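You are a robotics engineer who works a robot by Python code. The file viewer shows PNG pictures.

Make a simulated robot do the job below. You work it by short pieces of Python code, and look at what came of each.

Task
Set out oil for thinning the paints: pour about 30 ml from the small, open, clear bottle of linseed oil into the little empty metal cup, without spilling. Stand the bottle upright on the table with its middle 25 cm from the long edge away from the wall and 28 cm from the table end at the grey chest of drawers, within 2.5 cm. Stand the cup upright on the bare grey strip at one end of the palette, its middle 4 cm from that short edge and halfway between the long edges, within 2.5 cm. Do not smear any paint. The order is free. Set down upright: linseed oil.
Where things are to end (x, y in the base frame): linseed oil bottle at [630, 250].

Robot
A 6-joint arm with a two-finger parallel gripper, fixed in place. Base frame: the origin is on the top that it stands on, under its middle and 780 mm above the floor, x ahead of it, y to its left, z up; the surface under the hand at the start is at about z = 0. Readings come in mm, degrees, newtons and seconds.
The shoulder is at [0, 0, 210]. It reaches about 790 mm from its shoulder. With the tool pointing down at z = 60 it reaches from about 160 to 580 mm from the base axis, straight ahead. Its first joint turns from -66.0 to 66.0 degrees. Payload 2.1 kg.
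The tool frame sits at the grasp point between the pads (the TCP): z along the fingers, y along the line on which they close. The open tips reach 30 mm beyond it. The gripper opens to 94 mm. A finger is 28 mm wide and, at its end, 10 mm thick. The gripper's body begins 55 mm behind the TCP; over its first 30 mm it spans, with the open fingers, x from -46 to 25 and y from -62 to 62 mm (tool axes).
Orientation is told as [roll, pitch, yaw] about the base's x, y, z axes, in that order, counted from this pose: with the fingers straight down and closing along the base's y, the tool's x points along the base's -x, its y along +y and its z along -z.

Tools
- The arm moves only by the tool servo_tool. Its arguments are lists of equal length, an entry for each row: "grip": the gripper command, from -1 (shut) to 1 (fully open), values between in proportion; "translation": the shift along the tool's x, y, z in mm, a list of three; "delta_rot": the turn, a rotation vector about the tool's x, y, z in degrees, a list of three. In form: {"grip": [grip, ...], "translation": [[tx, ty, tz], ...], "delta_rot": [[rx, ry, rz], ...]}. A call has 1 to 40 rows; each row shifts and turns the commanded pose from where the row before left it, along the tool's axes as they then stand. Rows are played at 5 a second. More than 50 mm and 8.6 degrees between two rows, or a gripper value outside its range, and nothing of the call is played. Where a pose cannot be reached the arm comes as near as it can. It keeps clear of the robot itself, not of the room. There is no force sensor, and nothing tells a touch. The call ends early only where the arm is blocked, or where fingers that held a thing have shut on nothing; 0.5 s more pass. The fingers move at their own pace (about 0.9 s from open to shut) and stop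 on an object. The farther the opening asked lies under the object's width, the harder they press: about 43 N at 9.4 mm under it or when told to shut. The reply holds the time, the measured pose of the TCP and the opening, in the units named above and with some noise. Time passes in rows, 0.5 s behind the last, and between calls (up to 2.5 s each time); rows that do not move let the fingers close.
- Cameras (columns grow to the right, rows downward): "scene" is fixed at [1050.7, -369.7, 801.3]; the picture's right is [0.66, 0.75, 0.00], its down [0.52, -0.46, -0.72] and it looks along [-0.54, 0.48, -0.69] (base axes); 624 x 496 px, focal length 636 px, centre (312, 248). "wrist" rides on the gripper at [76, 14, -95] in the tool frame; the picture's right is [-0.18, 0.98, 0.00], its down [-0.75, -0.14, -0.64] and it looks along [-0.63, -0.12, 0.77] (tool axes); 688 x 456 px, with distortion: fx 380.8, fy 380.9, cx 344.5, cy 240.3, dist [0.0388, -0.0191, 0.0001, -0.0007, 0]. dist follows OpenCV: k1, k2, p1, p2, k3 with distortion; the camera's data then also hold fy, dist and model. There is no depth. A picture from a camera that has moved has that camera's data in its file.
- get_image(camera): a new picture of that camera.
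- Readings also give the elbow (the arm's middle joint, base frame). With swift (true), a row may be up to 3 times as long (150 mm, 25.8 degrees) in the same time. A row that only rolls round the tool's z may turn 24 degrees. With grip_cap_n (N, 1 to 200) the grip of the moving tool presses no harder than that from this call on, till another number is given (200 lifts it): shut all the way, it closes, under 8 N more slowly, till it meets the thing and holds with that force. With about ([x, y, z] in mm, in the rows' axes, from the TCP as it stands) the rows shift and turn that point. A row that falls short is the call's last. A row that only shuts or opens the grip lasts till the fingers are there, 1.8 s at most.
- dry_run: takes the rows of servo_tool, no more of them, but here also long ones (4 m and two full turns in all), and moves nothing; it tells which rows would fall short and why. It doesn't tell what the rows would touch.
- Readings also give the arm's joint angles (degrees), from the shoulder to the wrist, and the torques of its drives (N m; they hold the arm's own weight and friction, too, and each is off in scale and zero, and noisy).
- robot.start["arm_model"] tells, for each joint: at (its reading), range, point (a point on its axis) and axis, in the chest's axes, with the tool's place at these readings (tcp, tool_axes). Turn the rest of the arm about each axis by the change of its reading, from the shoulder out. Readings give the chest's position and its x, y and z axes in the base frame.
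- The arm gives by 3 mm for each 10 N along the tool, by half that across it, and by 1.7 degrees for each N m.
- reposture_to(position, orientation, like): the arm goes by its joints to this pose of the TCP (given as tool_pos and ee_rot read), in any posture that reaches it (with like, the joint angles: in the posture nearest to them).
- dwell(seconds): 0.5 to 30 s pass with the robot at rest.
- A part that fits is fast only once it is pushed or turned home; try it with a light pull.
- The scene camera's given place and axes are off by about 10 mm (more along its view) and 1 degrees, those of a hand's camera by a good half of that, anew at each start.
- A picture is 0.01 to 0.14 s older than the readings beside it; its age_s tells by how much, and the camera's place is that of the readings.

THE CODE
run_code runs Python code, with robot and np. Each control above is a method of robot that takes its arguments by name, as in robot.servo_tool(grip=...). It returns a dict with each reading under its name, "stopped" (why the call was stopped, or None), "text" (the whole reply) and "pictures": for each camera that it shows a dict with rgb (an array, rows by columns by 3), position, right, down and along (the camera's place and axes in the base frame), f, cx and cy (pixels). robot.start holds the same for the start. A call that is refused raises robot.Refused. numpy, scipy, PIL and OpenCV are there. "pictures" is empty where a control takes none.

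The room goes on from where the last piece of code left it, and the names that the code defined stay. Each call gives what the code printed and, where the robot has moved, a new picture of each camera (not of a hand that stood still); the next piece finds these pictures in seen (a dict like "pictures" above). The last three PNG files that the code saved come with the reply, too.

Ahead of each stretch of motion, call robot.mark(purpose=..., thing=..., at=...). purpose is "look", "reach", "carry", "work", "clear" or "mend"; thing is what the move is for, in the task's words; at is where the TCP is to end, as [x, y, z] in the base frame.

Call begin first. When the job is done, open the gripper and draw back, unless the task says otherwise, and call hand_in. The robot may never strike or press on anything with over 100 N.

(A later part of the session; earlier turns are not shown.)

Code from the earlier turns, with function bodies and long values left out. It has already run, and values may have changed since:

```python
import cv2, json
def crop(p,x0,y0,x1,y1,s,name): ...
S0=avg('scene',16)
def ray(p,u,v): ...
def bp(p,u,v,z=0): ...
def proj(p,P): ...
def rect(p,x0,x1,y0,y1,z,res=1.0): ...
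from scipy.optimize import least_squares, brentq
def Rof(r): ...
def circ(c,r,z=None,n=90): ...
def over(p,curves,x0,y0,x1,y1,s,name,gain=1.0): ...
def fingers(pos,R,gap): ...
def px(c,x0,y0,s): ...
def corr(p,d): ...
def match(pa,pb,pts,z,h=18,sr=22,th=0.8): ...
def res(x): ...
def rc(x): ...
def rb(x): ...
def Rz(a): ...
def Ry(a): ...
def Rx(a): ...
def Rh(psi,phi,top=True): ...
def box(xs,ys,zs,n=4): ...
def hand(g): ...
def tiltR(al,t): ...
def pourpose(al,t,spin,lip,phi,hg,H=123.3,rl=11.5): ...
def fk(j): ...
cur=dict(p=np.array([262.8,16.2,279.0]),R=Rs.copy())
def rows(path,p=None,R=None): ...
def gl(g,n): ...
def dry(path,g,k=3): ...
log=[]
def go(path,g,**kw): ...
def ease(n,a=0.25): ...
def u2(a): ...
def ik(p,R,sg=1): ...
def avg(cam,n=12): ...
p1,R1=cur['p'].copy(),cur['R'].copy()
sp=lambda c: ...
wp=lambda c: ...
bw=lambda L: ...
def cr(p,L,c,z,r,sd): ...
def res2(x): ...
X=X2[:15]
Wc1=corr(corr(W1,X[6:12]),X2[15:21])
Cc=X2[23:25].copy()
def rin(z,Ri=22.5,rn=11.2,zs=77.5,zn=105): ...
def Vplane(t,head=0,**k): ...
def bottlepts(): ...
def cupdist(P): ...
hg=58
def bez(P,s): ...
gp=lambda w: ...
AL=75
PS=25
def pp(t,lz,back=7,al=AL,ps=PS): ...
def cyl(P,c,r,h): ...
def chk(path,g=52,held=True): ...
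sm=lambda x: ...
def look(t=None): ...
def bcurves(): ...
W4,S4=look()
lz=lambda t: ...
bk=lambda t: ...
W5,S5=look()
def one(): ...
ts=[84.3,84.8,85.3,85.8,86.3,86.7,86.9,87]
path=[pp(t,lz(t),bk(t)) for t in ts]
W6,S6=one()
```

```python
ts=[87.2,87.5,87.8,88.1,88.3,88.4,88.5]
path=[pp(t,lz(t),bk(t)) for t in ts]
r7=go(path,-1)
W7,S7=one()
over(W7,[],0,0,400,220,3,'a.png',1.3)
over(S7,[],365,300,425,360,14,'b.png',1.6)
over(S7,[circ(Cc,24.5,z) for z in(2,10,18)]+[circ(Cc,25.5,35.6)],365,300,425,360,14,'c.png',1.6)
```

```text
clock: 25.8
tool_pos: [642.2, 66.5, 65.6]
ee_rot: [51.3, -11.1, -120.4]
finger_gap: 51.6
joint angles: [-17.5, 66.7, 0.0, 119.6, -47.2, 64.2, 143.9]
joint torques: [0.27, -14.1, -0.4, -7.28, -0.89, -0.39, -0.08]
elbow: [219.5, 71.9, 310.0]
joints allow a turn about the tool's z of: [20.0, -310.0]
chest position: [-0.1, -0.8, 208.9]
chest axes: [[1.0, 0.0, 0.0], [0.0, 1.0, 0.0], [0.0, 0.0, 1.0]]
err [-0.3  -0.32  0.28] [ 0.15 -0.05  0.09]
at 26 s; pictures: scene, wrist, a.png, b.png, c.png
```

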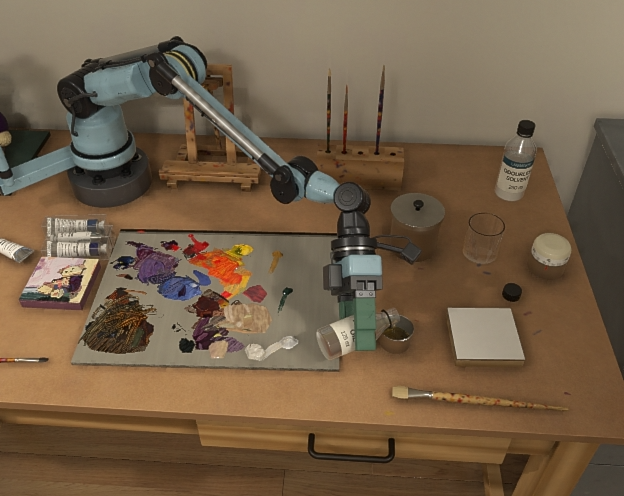

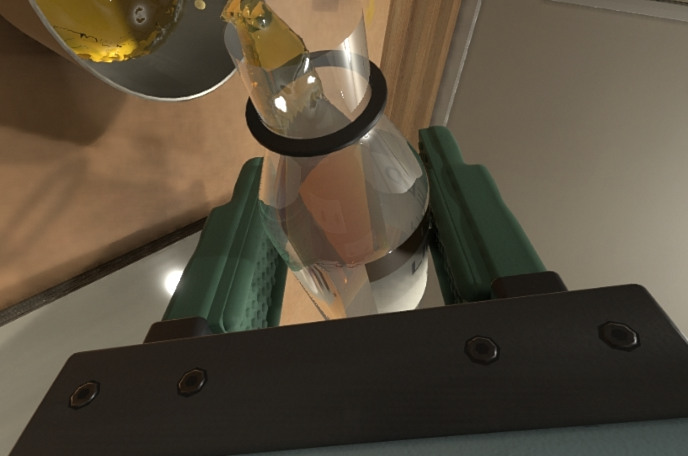

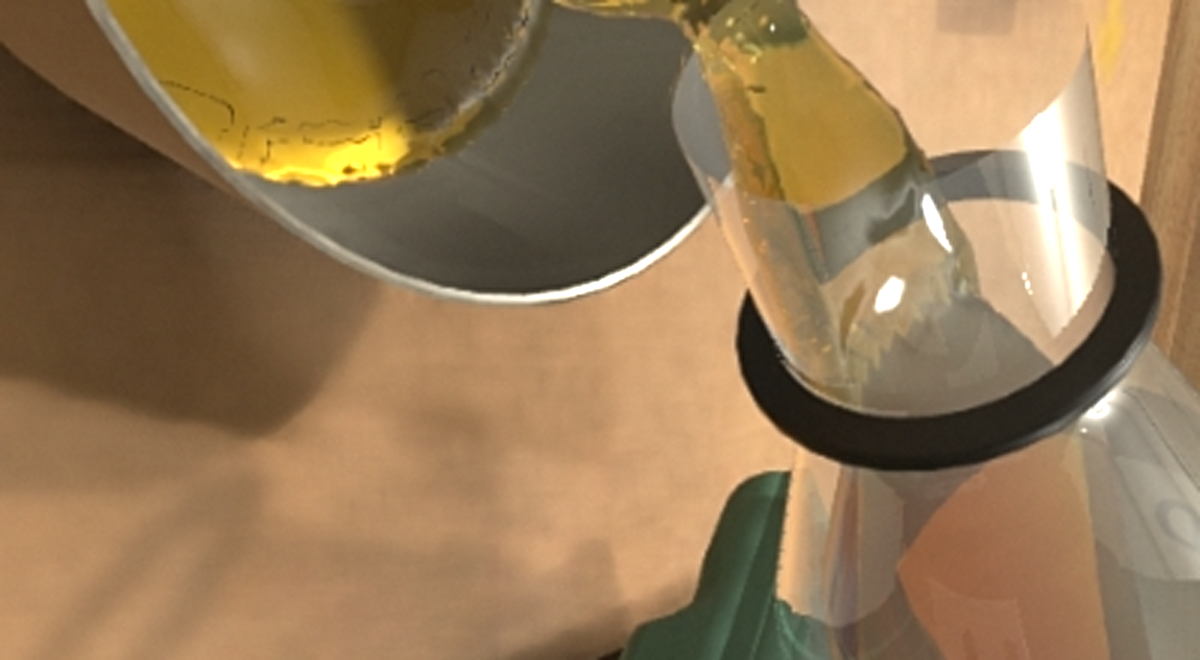

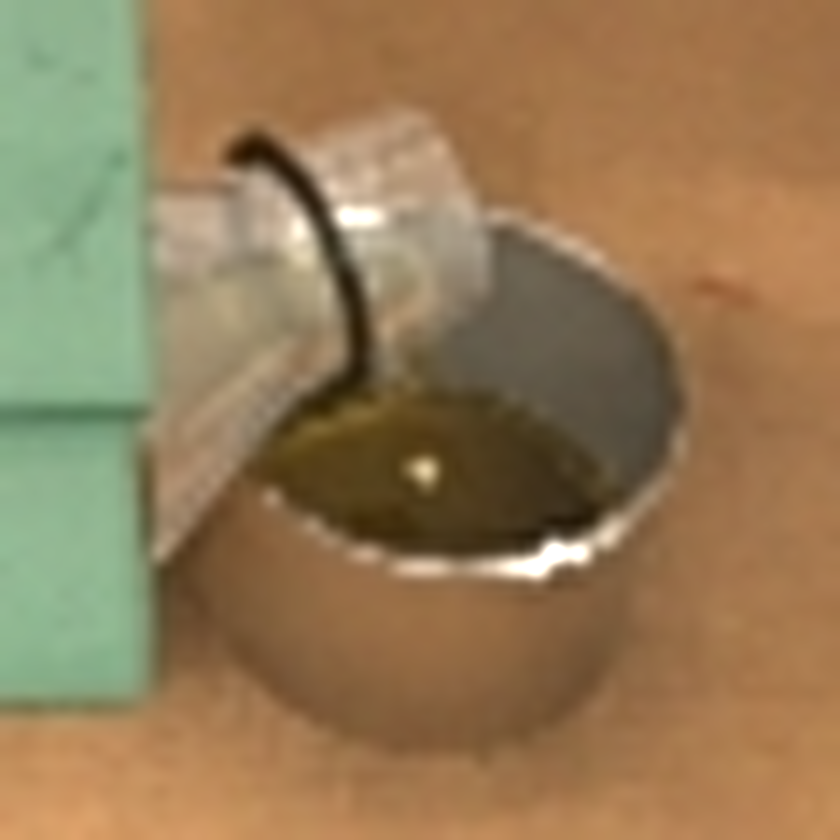

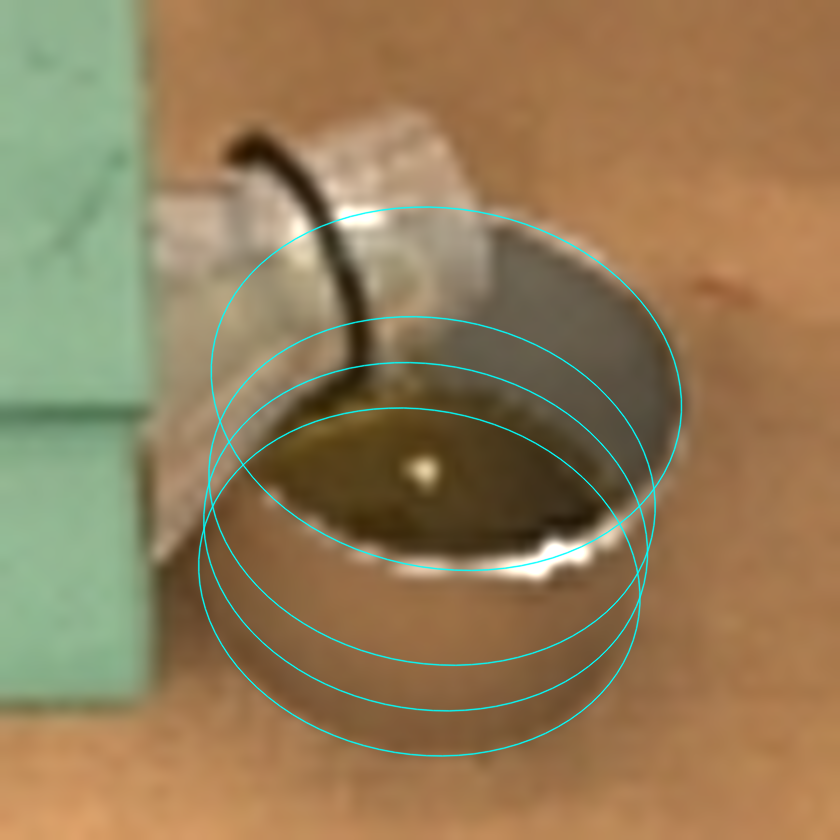

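```python
w3=lambda L:[px(c,0,0,3) for c in L]
rim5=w3([(98,5),(150,90),(220,168),(300,237),(400,294),(520,319),(610,305),(680,268),(715,238)])
flo5=w3([(270,205),(330,211),(390,204),(440,181),(490,138),(525,82),(540,20)])
rim4=w3([(22,5),(105,130),(200,225),(300,293),(400,332),(480,341),(570,324),(650,272),(700,200),(724,80)])
flo4=w3([(340,296),(400,291),(452,270),(500,228),(535,160),(545,90),(535,20)])
def f(x): return cr(W5,rim5,x[:2],35.6,25.5,1)+cr(W5,flo5,x[:2],x[4],x[5],1)+cr(W4,rim4,x[2:4],35.6,25.5,1)+cr(W4,flo4,x[2:4],x[4],x[5],1)
s=least_squares(f,np.r_[Cc,Cc,1,24]);print(s.x,s.fun)
rim7=w3([(98,5),(150,88),(222,167),(300,228),(400,279),(510,299),(600,285),(670,247),(705,215)])
liq7=w3([(250,177),(320,186),(390,176),(450,152),(500,112),(535,60),(553,10)])
s=least_squares(lambda x:cr(W7,rim7,x[:2],35.6,25.5,1)+cr(W7,liq7,x[:2],x[2],x[3],1),np.r_[Cc,8,24]);print(s.x,s.fun)
C7=s.x[:2].copy()
W8,S8=one()
over(W8,[circ(C7,24.5,z) for z in(10,17.5)],0,0,260,130,5,'a.png',1.3)
over(S8,[],365,300,425,360,14,'b.png',1.6)
```

```text
[661.42 133.09 660.66 132.78   2.18  23.3 ] [-0.14 -0.03 -0.16 -0.09  0.06  0.03 -0.03 -0.02  0.12  0.12  0.11  0.14
 -0.08 -0.16 -0.05 -0.21  0.23 -0.05 -0.1   0.07  0.24  0.21  0.08 -0.04
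  0.03 -0.15 -0.03 -0.02 -0.15 -0.27 -0.12  0.25  0.47]
[661.63 133.93   7.92  23.67] [-0.02  0.13  0.07 -0.02 -0.05 -0.09 -0.01  0.06  0.13  0.16  0.04 -0.22
 -0.17 -0.02  0.1   0.1 ]
at 29 s; pictures: a.png, b.png
```

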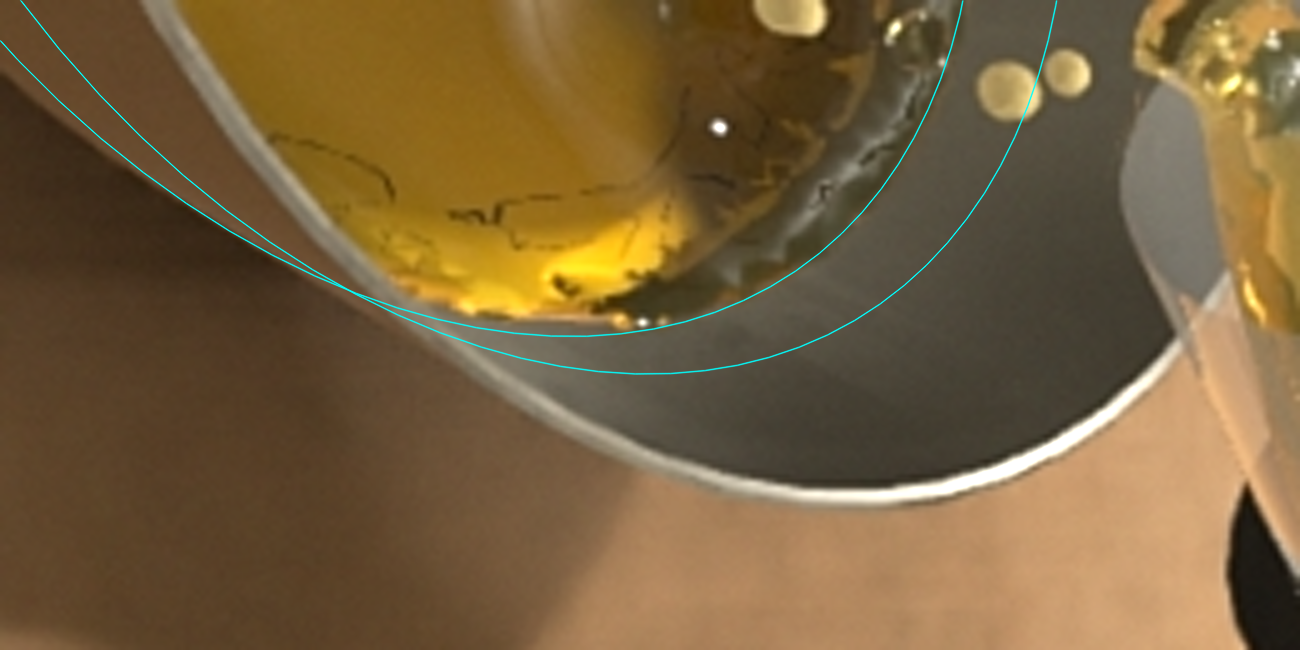

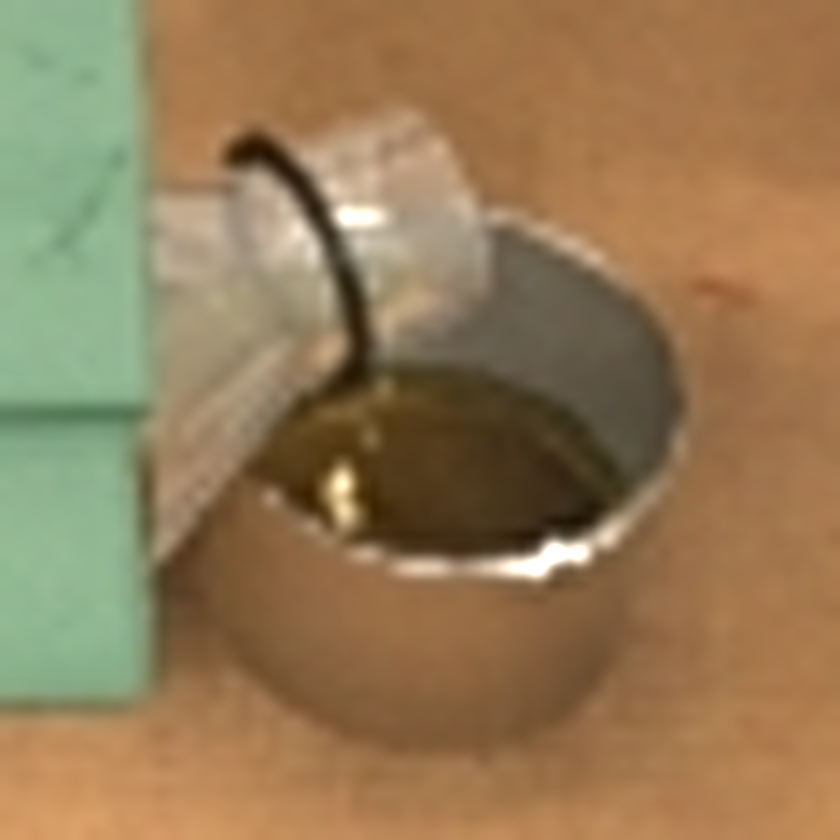

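```python
from scipy.ndimage import map_coordinates
p7,R7=cur['p'].copy(),cur['R'].copy()
def fixpose(W):
    q=dict(W); D=cur['R']@R7.T; q['position']=cur['p']+D@(W7['position']-p7)
    for k in('right','down','along'): q[k]=D@W7[k]
    return q
rc_=lambda z:np.interp(z,[2,35.6],[23.3,25.0])
def level(p,c,azs,z1=28,th=0.22):
    im=p['rgb'].astype(float)
    if 'dist' in p: im=cv2.GaussianBlur(im,(0,0),0.8)
    sat=(im[...,0]-im[...,2])/(im[...,0]+im[...,2]+1); zs=np.arange(z1,1,-0.1); o=[]
    for a in azs:
        P=np.c_[c+rc_(zs)[:,None]*u2(a),zs]; uv=proj(p,P); v=map_coordinates(sat,[uv[:,1],uv[:,0]],order=1)
        i=np.where(v>th)[0]
        if len(i): o.append(zs[i[0]])
    return float(np.median(o)) if o else 0.
def levels(W,S): return level(fixpose(W),C7,range(-105,-45,4)),level(S,Cc,range(75,125,4))
print('test',levels(W7,S7),levels(W8,S8))
def quiet(path,g):
    T,D=rows(path); r=robot.servo_tool(grip=gl(g,len(T)),translation=T,delta_rot=D)
    cur['p'],cur['R']=path[-1][0].copy(),path[-1][1].copy(); log.append(r); return r
W,S=one(); print('now',levels(W,S))
ok=abs(levels(W8,S8)[0]-10.3)<1.5
t=88.5; hist=[]
if ok:
    ts=[88.7,89,89.3,89.6,89.8,90]
    for i in range(8):
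        r=quiet([pp(a,lz(a),bk(a)) for a in ts],-1); t=ts[-1]
        W,S=one(); L=levels(W,S); hist.append((W,S)); print(r['clock'],t,L,r['stopped'])
        if L[0]>=16.6 or r['stopped']: break
        n=int(np.clip(round(((17.0-L[0])/1.2-0.5)/0.2),2,8))
        ts=[t+0.1*(k+1) for k in range(n)]
    ts=t+(75-t)*ease(9,0.3)
    r8=go([pp(a,lz(a),5) for a in ts],-1)
W9,S9=one(); print(levels(W9,S9))
over(W9,[],0,0,400,220,3,'a.png',1.3)
over(S9,[],365,300,425,360,14,'b.png',1.6)
```

```text
test (8.199999999999719, 8.699999999999726) (11.449999999999765, 11.79999999999977)
now (11.999999999999773, 10.699999999999754)
32.6 90 (13.299999999999791, 13.8999999999998) None
34.4 90.8 (15.899999999999828, 16.199999999999832) None
35.2 91.0 (16.09999999999983, 17.099999999999845) None
35.8 91.2 (17.299999999999848, 17.699999999999854) None
clock: 38.0
tool_pos: [643.1, 65.8, 62.4]
ee_rot: [47.7, 1.6, -120.1]
finger_gap: 51.6
joint angles: [-14.7, 62.0, 0.0, 121.9, -37.0, 57.4, 146.7]
joint torques: [0.48, -13.54, -0.37, -7.55, -0.62, -0.49, -0.13]
elbow: [213.8, 56.0, 327.0]
joints allow a turn about the tool's z of: [20.0, -320.0]
chest position: [-0.1, -0.8, 208.9]
chest axes: [[1.0, 0.0, 0.0], [0.0, 1.0, 0.0], [0.0, 0.0, 1.0]]
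err [ 0.76 -0.41 -0.82] [-0.12  0.13  0.1 ]
(17.599999999999852, 18.399999999999864)
at 38 s; pictures: scene, wrist, a.png, b.png
```

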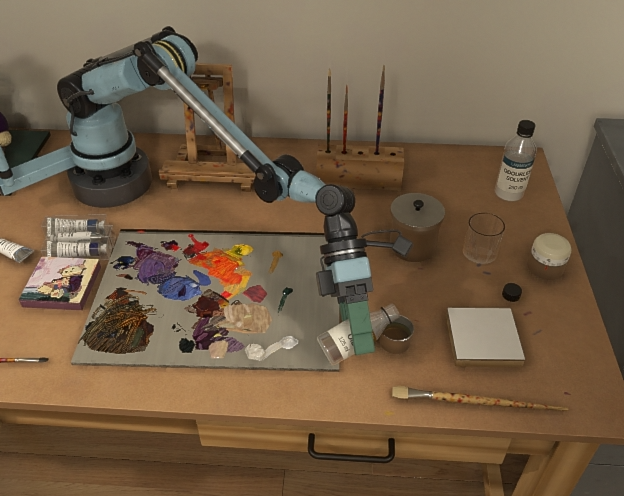

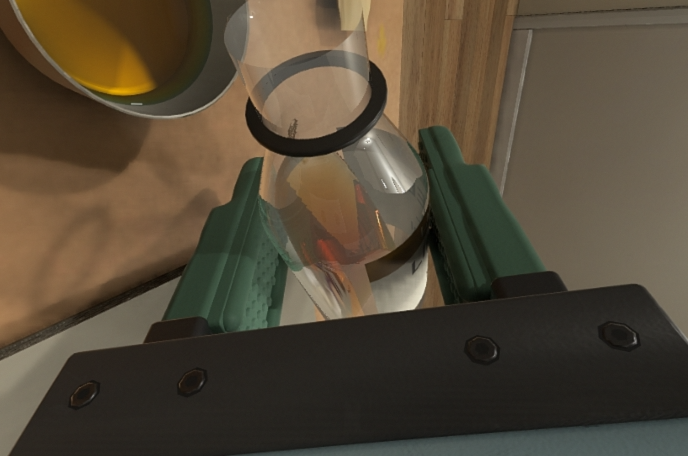

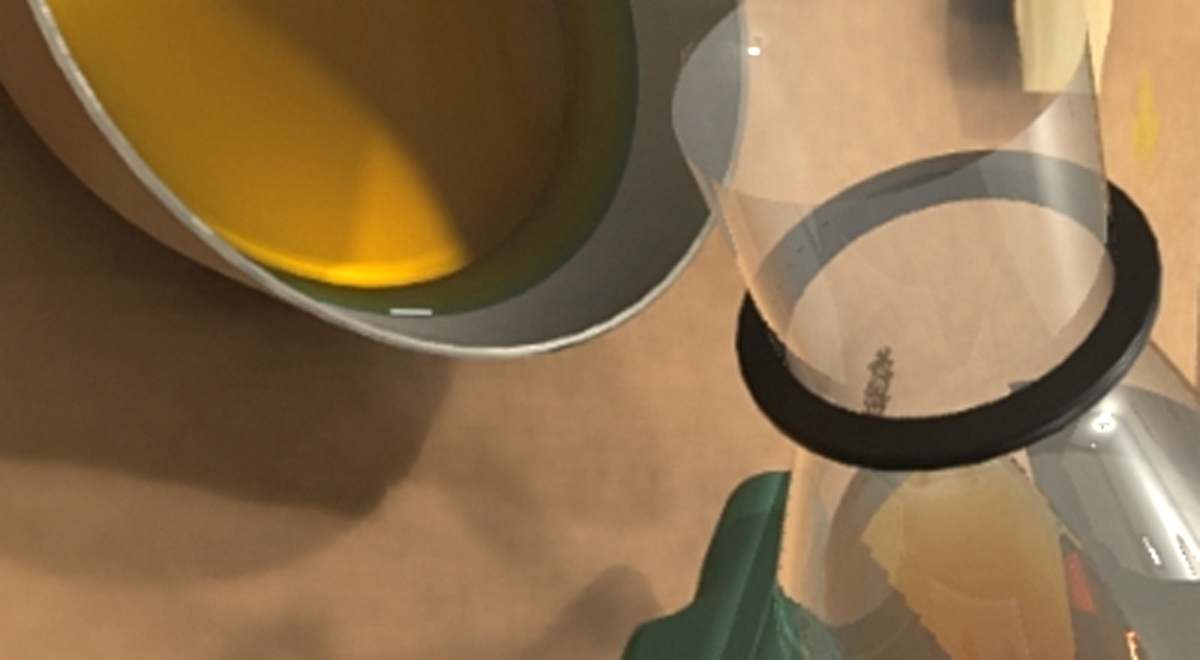

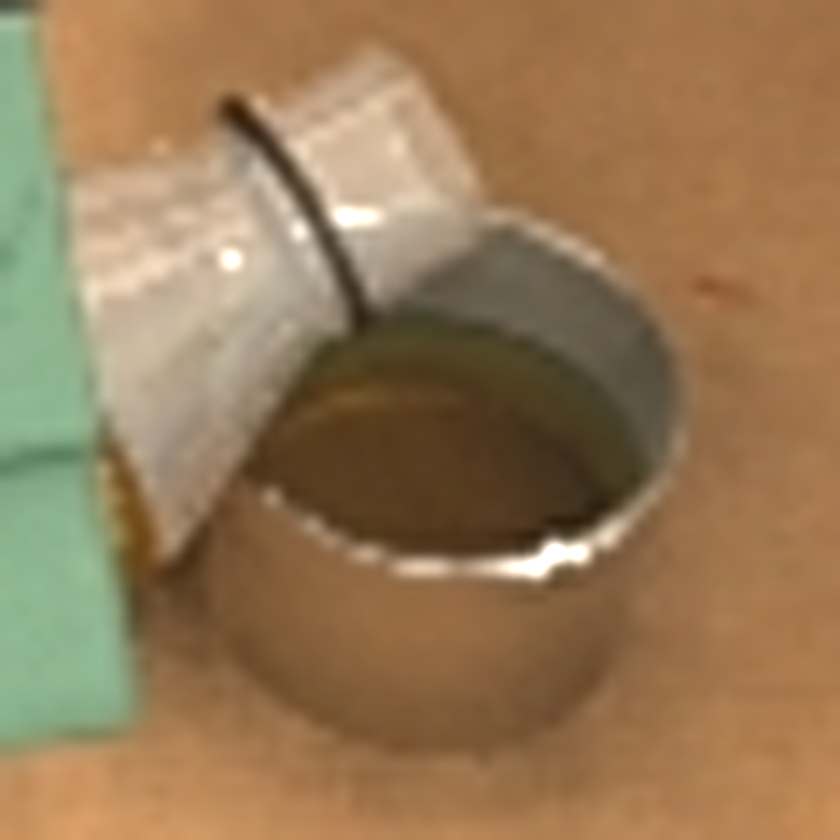

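```python
rim9=w3([(40,5),(85,97),(150,182),(220,246),(300,301),(400,341),(495,352),(580,337),(660,288),(708,220),(742,100)])
liq9=w3([(340,308),(410,316),(480,305),(540,277),(590,228),(624,160),(637,85),(631,15)])
s=least_squares(lambda x:cr(W9,rim9,x[:2],35.6,25.5,1)+cr(W9,liq9,x[:2],x[2],x[3],1),np.r_[Cc,18,24]);print(s.x,s.fun)
for fl in(1.0,2.2):
    z=np.linspace(fl,s.x[2],100); print(fl,np.mean(np.pi*rc_(z)**2)*(z[-1]-z[0])/1000)
# table edges
Sc=corr(S0,X[:6]); a,b,c,d=[bp(Sc,*u)[:2] for u in[(0,402),(623,438),(543,147),(623,392)]]
def dist(p,a,b): e=(b-a)/np.linalg.norm(b-a); v=p-a; return e[0]*v[1]-e[1]*v[0]
print(dist(np.array([630,250]),a,b),dist(np.array([630,250]),c,d))
PB=np.array([630,250,hg-0.3]); PSB=45
p9=cur['p'].copy()
path=[]
for s_ in ease(30,0.27):
    k=sm((s_+0.08)/0.75); k0=sm(0.08/0.75); k=(k-k0)/(1-k0)
    path.append((bez([p9,p9+[-12,-12,55],[590,120,135],[618,240,135],PB+[0,0,55],PB],s_),tiltR(AL,75*(1-k))@Rh(PS+(PSB-PS)*k,20)))
chk(path)
T,D=rows(path);print(np.linalg.norm(D,axis=1).max())
```

```text
[661.55 133.09  19.06  24.13] [-0.32 -0.07  0.02 -0.01  0.12  0.12  0.05  0.06  0.04 -0.18 -0.12  0.14
  0.08 -0.1  -0.15 -0.18 -0.05  0.16  0.11]
1.0 31.89178186490648
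2.2 29.844310262706824
250.51499092126508 -271.18280208320147
[642.  66.  63.] tilt 75.0 minz 16 25 cup 25 19 pot 95 [-15.  62.   0. 122. -37.  57. 147.]
[642.  66.  65.] tilt 74.7 minz 17 26 cup 25 20 pot 97 [-15.  61.   0. 122. -37.  57. 147.]
[641.  65.  67.] tilt 74.0 minz 19 28 cup 26 23 pot 99 [-14.  61.   0. 122. -36.  57. 147.]
[640.  65.  72.] tilt 72.7 minz 24 32 cup 26 28 pot 105 [-14.  59.   0. 121. -35.  56. 147.]
[638.  65.  78.] tilt 70.3 minz 30 37 cup 26 33 pot 113 [-14.  57.   0. 121. -32.  55. 146.]
[635.  67.  86.] tilt 66.8 minz 37 41 cup 24 40 pot 124 [-13.  55.   0. 121. -28.  54. 146.]
[631.  72.  94.] tilt 61.9 minz 45 46 cup 24 48 pot 135 [-12.  52.   0. 120. -23.  52. 145.]
[627.  79. 102.] tilt 55.9 minz 53 49 cup 29 52 pot 138 [-11.  49.   0. 120. -16.  50. 143.]
[623.  88. 108.] tilt 49.2 minz 61 52 cup 36 52 pot 135 [-10.  47.   0. 120.  -8.  49. 141.]
[620.  99. 113.] tilt 42.3 minz 68 54 cup 40 46 pot 130 [ -9.  46.   0. 121.   1.  47. 138.]
[617. 112. 118.] tilt 35.2 minz 74 56 cup 45 36 pot 126 [ -8.  45.   0. 122.  11.  45. 134.]
[615. 126. 121.] tilt 28.3 minz 80 58 cup 52 28 pot 122 [ -7.  45.   0. 123.  20.  44. 130.]
[614. 141. 123.] tilt 21.6 minz 86 60 cup 60 27 pot 109 [ -7.  46.   0. 125.  29.  43. 127.]
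[614. 155. 124.] tilt 15.5 minz 90 61 cup 64 29 pot 98 [ -7.  47.   0. 127.  38.  43. 123.]
[614. 170. 124.] tilt 10.1 minz 94 63 cup 64 31 pot 86 [ -7.  49.   0. 128.  45.  42. 120.]
[615. 184. 123.] tilt 5.7 minz 96 63 cup 65 34 pot 74 [ -8.  51.   0. 130.  51.  42. 118.]
[616. 197. 122.] tilt 2.4 minz 96 62 cup 67 38 pot 63 [ -8.  53.   0. 131.  55.  41. 116.]
[618. 209. 119.] tilt 0.4 minz 94 60 cup 70 44 pot 54 [ -9.  55.   0. 131.  57.  40. 116.]
[620. 220. 115.] tilt 0.0 minz 90 57 cup 70 50 pot 47 [-10.  57.   0. 131.  57.  39. 116.]
[622. 229. 110.] tilt 0.0 minz 85 52 cup 70 55 pot 43 [-11.  58.   0. 131.  57.  39. 117.]
[624. 237. 104.] tilt 0.0 minz 79 46 cup 65 60 pot 36 [-12.  60.   0. 131.  56.  38. 118.]
[626. 242.  97.] tilt 0.0 minz 72 39 cup 58 64 pot 29 [-13.  62.   0. 131.  56.  37. 118.]
[628. 246.  89.] tilt 0.0 minz 64 31 cup 51 67 pot 25 [-13.  63.   0. 131.  55.  37. 119.]
[629. 248.  81.] tilt 0.0 minz 56 22 cup 43 69 pot 21 [-13.  65.   0. 132.  55.  37. 119.]
[630. 249.  73.] tilt 0.0 minz 48 15 cup 36 70 pot 20 [-13.  66.   0. 133.  55.  37. 119.]
[630. 250.  67.] tilt 0.0 minz 42 8 cup 31 70 pot 18 [-13.  68.   0. 133.  55.  37. 119.]
[630. 250.  62.] tilt 0.0 minz 37 3 cup 27 70 pot 18 [-13.  68.   0. 133.  55.  37. 119.]
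[630. 250.  59.] tilt 0.0 minz 34 1 cup 25 70 pot 17 [-13.  69.   0. 134.  55.  37. 119.]
[630. 250.  58.] tilt 0.0 minz 33 0 cup 24 70 pot 17 [-13.  69.   0. 134.  55.  37. 119.]
[630. 250.  58.] tilt 0.0 minz 33 0 cup 24 70 pot 17 [-13.  69.   0. 134.  55.  37. 119.]
7.311423421586234
at 38 s; pictures: none, as the robot has not moved
```

```python
PB=np.array([628.5,248.5,hg-0.5])
path=[]
for s_ in ease(31,0.27):
    k=sm((s_+0.08)/0.75); k0=sm(0.08/0.75); k=(k-k0)/(1-k0)
    path.append((bez([p9,p9+[-12,-12,55],[590,120,135],[618,240,135],PB+[0,0,55],PB],s_),tiltR(AL,75*(1-k))@Rh(PS+(PSB-PS)*k,20)))
robot.mark(purpose='carry',thing='linseed oil bottle',at=PB.tolist())
r10=go(path,-1)
W10,S10=look()
over(S10,bcurves(),300,215,470,385,6,'a.png',1.4)
```

```text
clock: 44.4
tool_pos: [627.9, 247.9, 58.7]
ee_rot: [0.0, 69.9, -135.1]
finger_gap: 51.6
joint angles: [-13.4, 68.9, 0.0, 134.4, 55.0, 36.8, 119.2]
joint torques: [-0.12, -13.47, -0.37, -6.98, 0.47, -0.63, -0.07]
elbow: [228.3, 56.3, 301.9]
joints allow a turn about the tool's z of: [50.0, -290.0]
chest position: [-0.1, -0.8, 208.9]
chest axes: [[1.0, 0.0, 0.0], [0.0, 1.0, 0.0], [0.0, 0.0, 1.0]]
err [-0.6 -0.6  1.2] [-0.07  0.07 -0.1 ]
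at 44 s; pictures: scene, wrist, a.png
```

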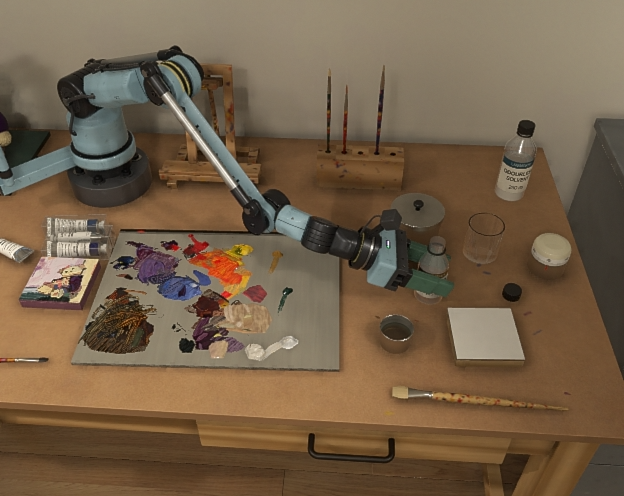

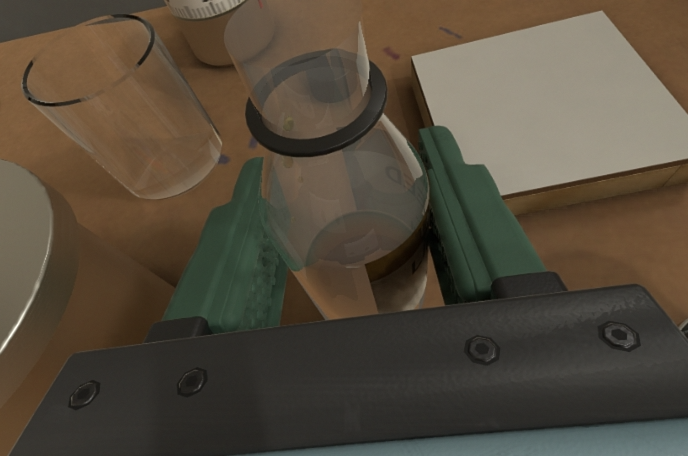

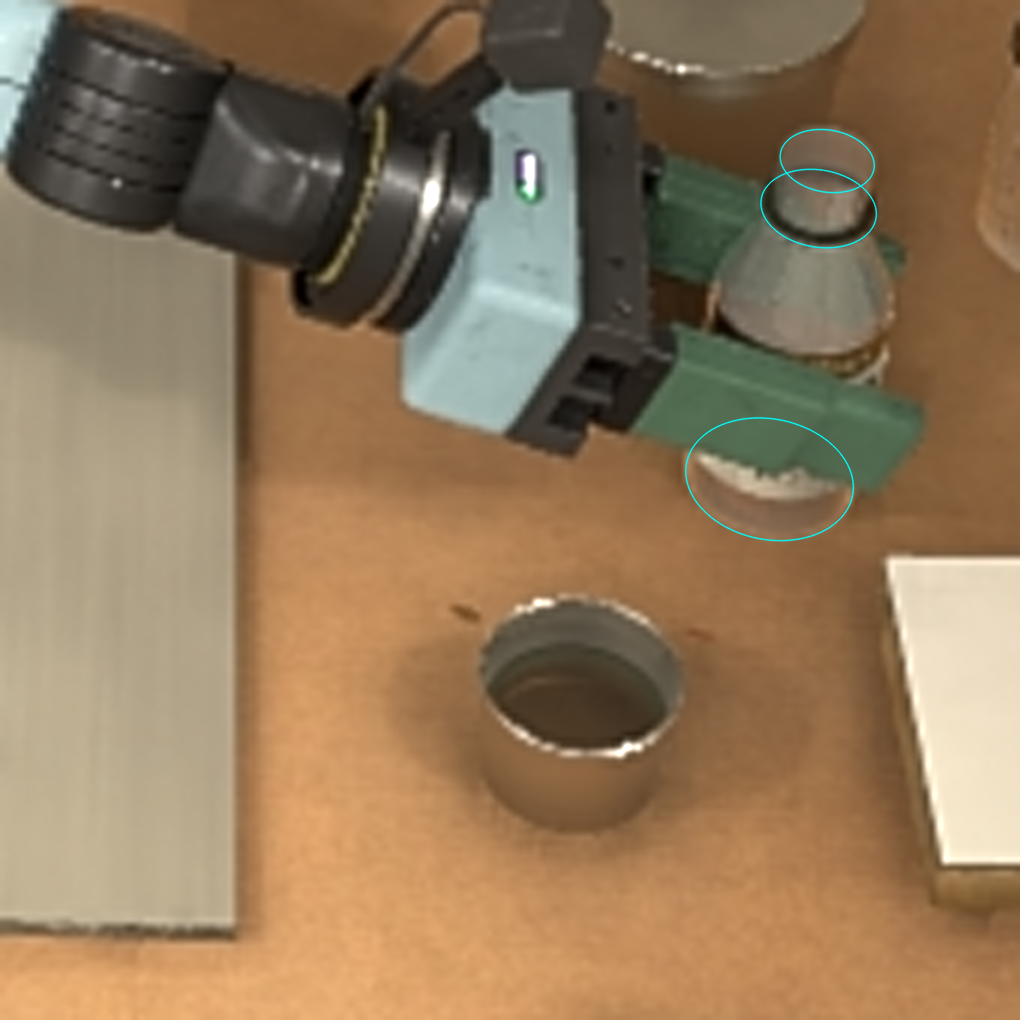

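```python
def onplane(p,u,P0,n):
    d=ray(p,*u); return p['position']+d*((P0-p['position'])@n)/(d@n)
for c in[(355,675),(300,720)]:
    print('rib end',R1.T@(onplane(Wc1,px(c,455,60,7),p1+R1@[0,46 if c[0]>330 else 44.8,0],R1[:,1])-p1))
br,tr,bl,tl=[bp(Sc,*u,5.8)[:2] for u in[(339,369),(338.5,233),(71.5,363),(120.5,229.5)]]
e=(bl-br+tl-tr);e/=np.linalg.norm(e); CT=(br+tr)/2+40*e; print(br,tr,CT,e)
over(W4,[np.linspace(np.r_[br,z],np.r_[br+(tr-br)*0.5,z],30) for z in(0,5.8)],0,250,220,380,5,'a.png',1.6)
PC,PSC=50,45
Rc=Rh(PSC,PC); Cg=np.array([660.8,133.6]); GC=np.r_[Cg,24]-21*Rc[:,2]
p10,R10=cur['p'].copy(),cur['R'].copy()
bkw=-np.r_[u2(45),0]
path=[]
for s_ in ease(24,0.22):
    k=sm((s_-0.25)/0.55)
    path.append((bez([p10,p10+75*bkw+[0,0,12],p10+110*bkw+[0,0,45],GC-85*Rc[:,2],GC-50*Rc[:,2],GC],s_),Rh(45,20+(PC-20)*k)))
def hand2(g): return np.vstack([box((-14,14),(s*g/2,s*(g/2+10)),(8,30),6) for s in(1,-1)]+[box((-15,15),(s*(g/2-2.5),s*(g/2+18)),(-55,10),8) for s in(1,-1)]+[hand(g)[k] for k in('body','cam','wr')])
HP=hand2(76)
for p,R in path:
    h=HP@R.T+p; print(p.round(),'z',int(h[:,2].min()),'cup',int(cupdist(h)),'bottle',int(cyl(h,PB[:2],23.5,123)),'pot',int(cyl(h,[528,320],47,100)),ik(p,R).round())
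T,D=rows(path);print(np.linalg.norm(T,axis=1).max(),np.linalg.norm(D,axis=1).max())
```

```text
rib end [13.01 46.    3.51]
rib end [ 9.88 44.8   5.81]
[644.57  30.52] [421.23 236.64] [505.8  104.16] [-0.68 -0.74]
[628. 248.  58.] z 33 cup 24 bottle 12 pot 18 [-13.  69.   0. 134.  55.  37. 119.]
[625. 245.  58.] z 33 cup 25 bottle 11 pot 18 [-13.  68.   0. 135.  55.  37. 119.]
[619. 239.  60.] z 35 cup 27 bottle 11 pot 18 [-13.  66.   0. 137.  56.  38. 118.]
[610. 230.  63.] z 38 cup 29 bottle 13 pot 19 [-12.  64.   0. 139.  56.  38. 117.]
[600. 218.  67.] z 43 cup 27 bottle 13 pot 20 [-11.  62.   0. 141.  57.  39. 117.]
[592. 206.  72.] z 47 cup 25 bottle 16 pot 26 [ -9.  59.   0. 142.  58.  40. 115.]
[587. 194.  77.] z 52 cup 26 bottle 21 pot 34 [ -8.  57.   0. 143.  59.  41. 114.]
[584. 182.  82.] z 57 cup 26 bottle 27 pot 44 [ -7.  56.   0. 143.  59.  43. 114.]
[583. 171.  85.] z 61 cup 26 bottle 32 pot 55 [ -5.  54.   0. 142.  57.  45. 114.]
[584. 159.  88.] z 62 cup 26 bottle 38 pot 66 [ -4.  52.   0. 140.  54.  47. 116.]
[587. 148.  90.] z 63 cup 27 bottle 43 pot 77 [ -3.  51.   0. 137.  50.  49. 118.]
[592. 138.  91.] z 62 cup 27 bottle 47 pot 88 [ -3.  50.   0. 133.  46.  52. 121.]
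[597. 129.  91.] z 61 cup 26 bottle 52 pot 98 [ -2.  51.   0. 129.  42.  54. 123.]
[604. 121.  89.] z 58 cup 24 bottle 55 pot 107 [ -2.  52.   0. 125.  38.  57. 125.]
[611. 116.  86.] z 54 cup 23 bottle 59 pot 115 [ -2.  54.   0. 122.  34.  59. 127.]
[617. 112.  82.] z 50 cup 22 bottle 61 pot 121 [ -2.  56.   0. 119.  31.  61. 129.]
[624. 110.  76.] z 44 cup 19 bottle 61 pot 125 [ -2.  58.   0. 117.  30.  62. 129.]
[631. 110.  70.] z 37 cup 16 bottle 60 pot 128 [ -2.  61.   0. 116.  30.  62. 130.]
[637. 112.  62.] z 30 cup 13 bottle 57 pot 128 [ -2.  63.   0. 116.  30.  62. 130.]
[643. 116.  54.] z 21 cup 11 bottle 53 pot 128 [ -3.  66.   0. 115.  29.  62. 130.]
[647. 120.  47.] z 14 cup 11 bottle 50 pot 127 [ -3.  68.   0. 115.  29.  61. 131.]
[650. 123.  42.] z 10 cup 9 bottle 47 pot 126 [ -3.  70.   0. 114.  29.  61. 131.]
[651. 124.  40.] z 8 cup 9 bottle 46 pot 126 [ -4.  70.   0. 114.  29.  61. 131.]
[651. 124.  40.] z 8 cup 9 bottle 46 pot 125 [ -4.  70.   0. 114.  29.  61. 131.]
15.660871091235075 4.356648099584451
at 44 s; pictures: a.png
```

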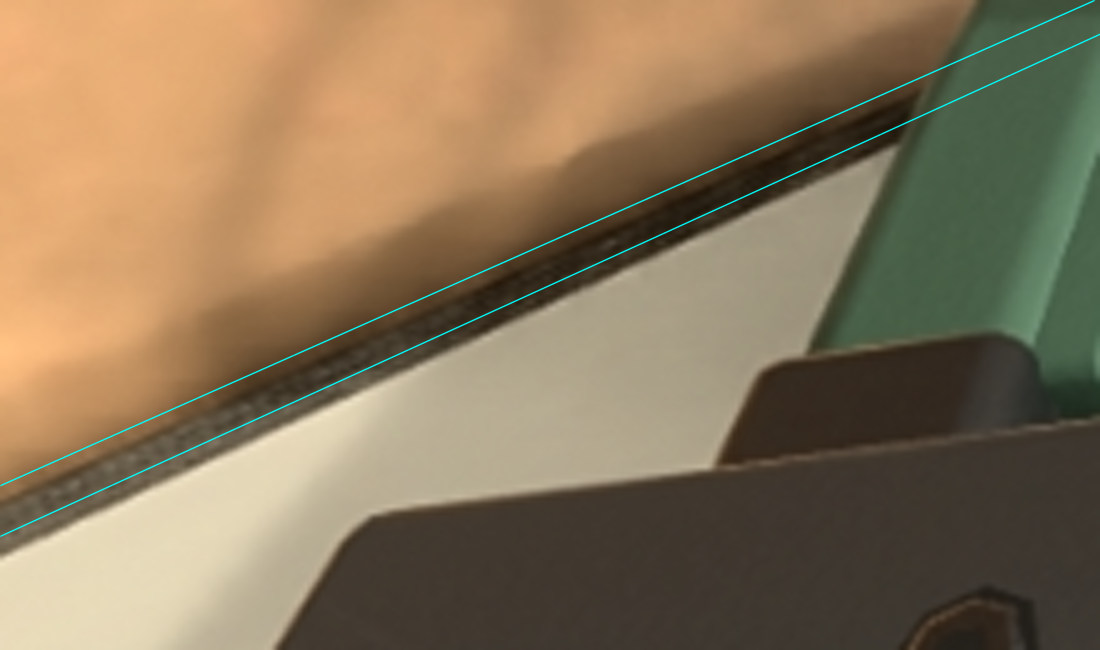

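```python
GC=np.r_[Cg,24]-20*Rc[:,2]
path=[]
for s_ in ease(22,0.22):
    k=sm((s_-0.25)/0.55)
    path.append((bez([p10,p10+75*bkw+[0,0,12],p10+110*bkw+[0,0,45],GC-85*Rc[:,2],GC-50*Rc[:,2],GC],s_),Rh(45,20+(PC-20)*k)))
T,D=rows(path); d=robot.dry_run(grip=gl(gp(78),len(T)),translation=T,delta_rot=D)['text']; print(d)
if 'every row is in reach' in d:
    robot.mark(purpose='clear',thing='linseed oil bottle',at=p10.tolist())
    r11=go([(p10,R10)],gp(78))
    if r11['finger_gap']>72:
        robot.mark(purpose='reach',thing='metal cup',at=GC.tolist())
        r12=go(path,gp(78))
        W12,S12=look()
        over(W12,[circ(Cg,25.5,35.6),circ(Cg,24.1,19)],100,0,600,380,3,'a.png',1.4)
```

```text
every row is in reach
clock: 45.4
tool_pos: [627.9, 248.0, 58.8]
ee_rot: [0.0, 69.9, -135.1]
finger_gap: 77.6
joint angles: [-13.4, 68.9, 0.0, 134.4, 55.0, 36.8, 119.3]
joint torques: [0.22, -13.58, -0.36, -6.57, 0.43, -0.5, -0.1]
elbow: [228.3, 56.3, 301.9]
joints allow a turn about the tool's z of: [50.0, -290.0]
chest position: [-0.1, -0.8, 208.9]
chest axes: [[1.0, 0.0, 0.0], [0.0, 1.0, 0.0], [0.0, 0.0, 1.0]]
err [-0.6 -0.5  1.3] [-0.07  0.07 -0.1 ]
clock: 50.1
tool_pos: [651.6, 124.0, 40.1]
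ee_rot: [0.2, 39.9, -134.6]
finger_gap: 77.6
joint angles: [-3.6, 70.7, 0.0, 114.2, 29.0, 61.3, 130.6]
joint torques: [0.24, -13.93, -0.39, -7.23, 0.36, -0.49, -0.09]
elbow: [235.3, 14.9, 290.3]
joints allow a turn about the tool's z of: [40.0, -300.0]
chest position: [-0.1, -0.8, 208.9]
chest axes: [[1.0, 0.0, 0.0], [0.0, 1.0, 0.0], [0.0, 0.0, 1.0]]
err [-0.11 -0.51  0.78] [-0.18 -0.04  0.27]
at 50 s; pictures: scene, wrist, a.png
```

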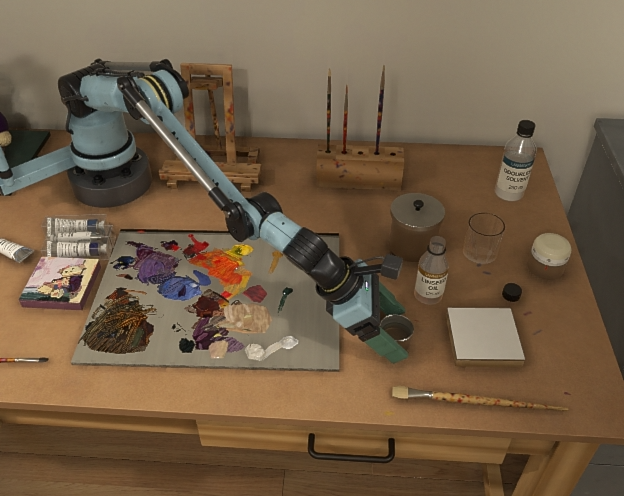

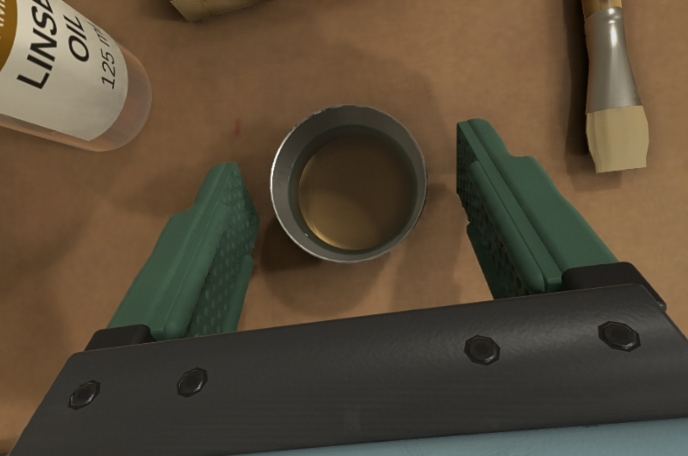

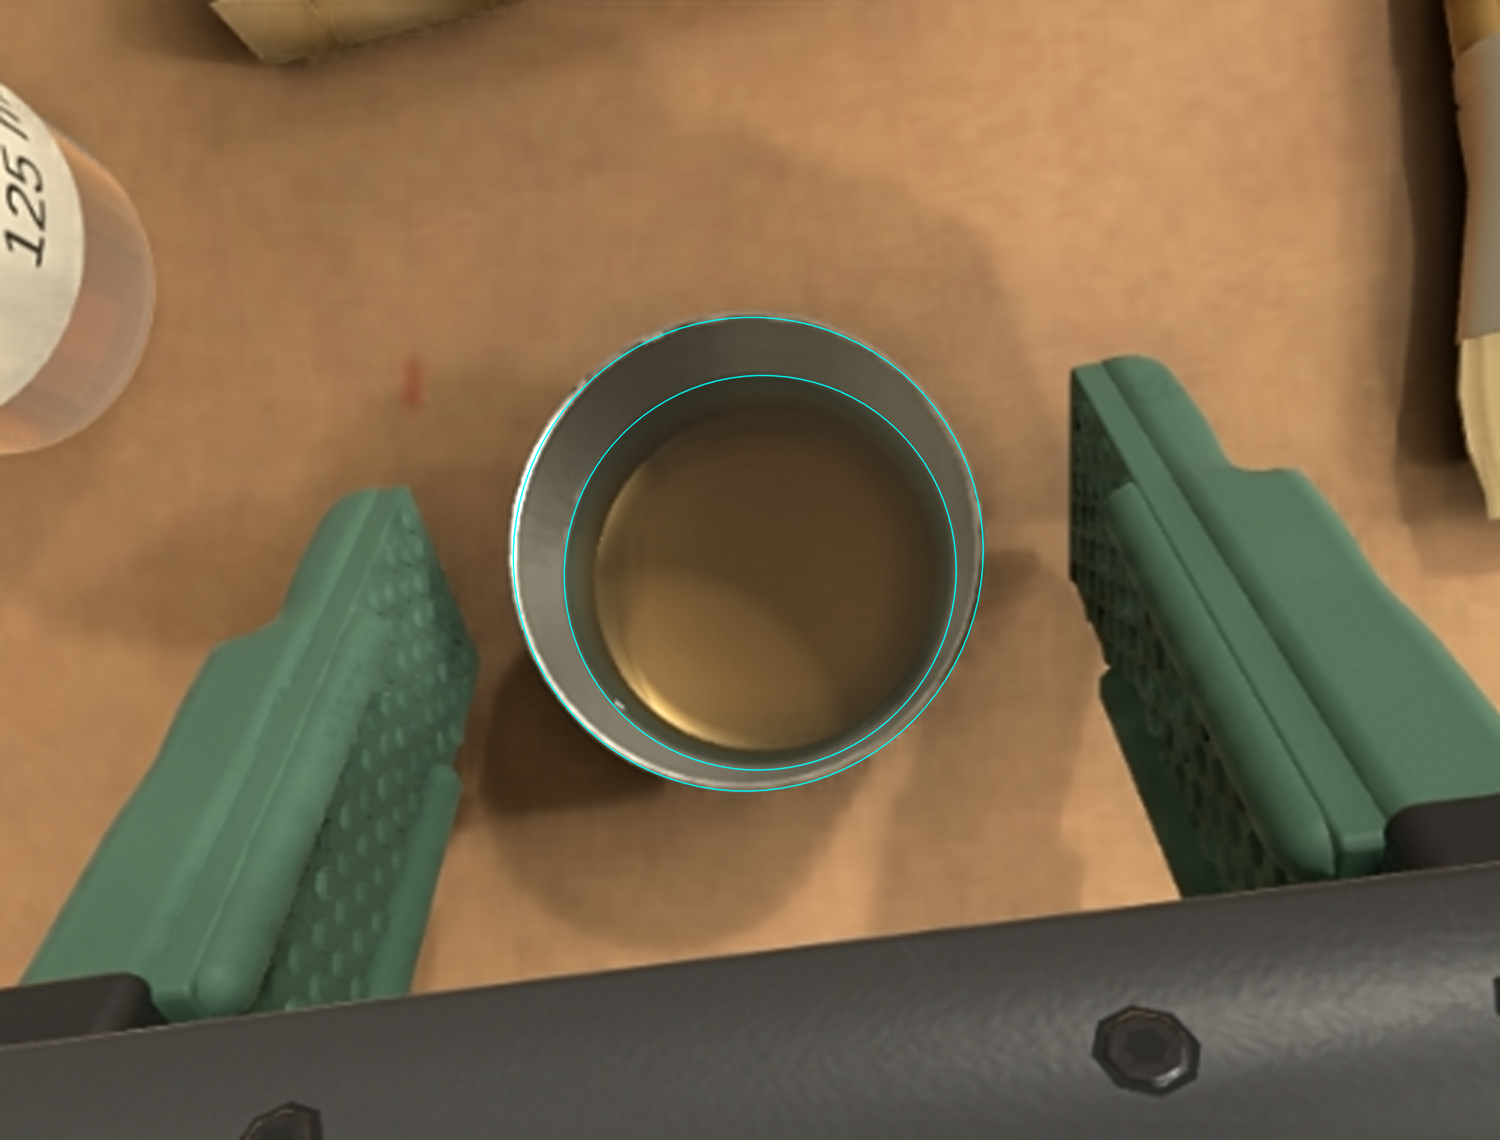

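```python
r13=go([(cur['p'],cur['R'])],-1,grip_cap_n=15)
W13,S13=look()
over(W13,[circ(Cg,25.5,35.6),circ(Cg,24.1,19)],100,0,600,380,3,'a.png',1.4)
GT=GC+np.r_[CT-Cg,5.6]
path=[(bez([GC,GC+[0,0,42],GC*0.5+GT*0.5+[0,0,35],GT+[0,0,40],GT],s_),Rc) for s_ in ease(22,0.35)]
for p,R in path[::2]: print(p,ik(p,R).round())
T,D=rows(path); print(robot.dry_run(grip=gl(-1,len(T)),translation=T,delta_rot=D)['text'])
```

```text
clock: 52.5
tool_pos: [651.7, 124.0, 40.2]
ee_rot: [0.3, 39.9, -134.5]
finger_gap: 51.0
joint angles: [-3.6, 70.7, 0.0, 114.2, 29.0, 61.3, 130.6]
joint torques: [0.19, -14.48, -0.37, -7.24, 0.31, -0.5, -0.1]
elbow: [235.3, 14.9, 290.3]
joints allow a turn about the tool's z of: [40.0, -300.0]
chest position: [-0.1, -0.8, 208.9]
chest axes: [[1.0, 0.0, 0.0], [0.0, 1.0, 0.0], [0.0, 0.0, 1.0]]
err [-0.01 -0.51  0.88] [-0.23 -0.09  0.31]
[651.71 124.51  39.51] [ -4.  71.   0. 114.  29.  61. 131.]
[651.41 124.45  43.47] [ -4.  70.   0. 114.  29.  61. 131.]
[647.38 123.69  53.55] [ -4.  67.   0. 114.  29.  61. 131.]
[632.34 120.83  65.14] [ -3.  62.   0. 117.  29.  61. 131.]
[605.8  115.79  72.77] [ -3.  55.   0. 121.  29.  61. 130.]
[574.12 109.77  75.75] [ -2.  48.   0. 127.  30.  62. 130.]
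[542.46 103.76  74.52] [ -2.  43.   0. 132.  30.  62. 129.]
[515.96  98.72  68.53] [ -1.  39.   0. 137.  30.  62. 129.]
[500.99  95.88  58.2 ] [ -1.  39.   0. 142.  30.  62. 128.]
[497.01  95.12  48.82] [ -1.  40.   0. 144.  30.  63. 128.]
[496.71  95.07  45.09] [ -1.  41.   0. 145.  30.  63. 128.]
every row is in reach
at 53 s; pictures: scene, wrist, a.png
```

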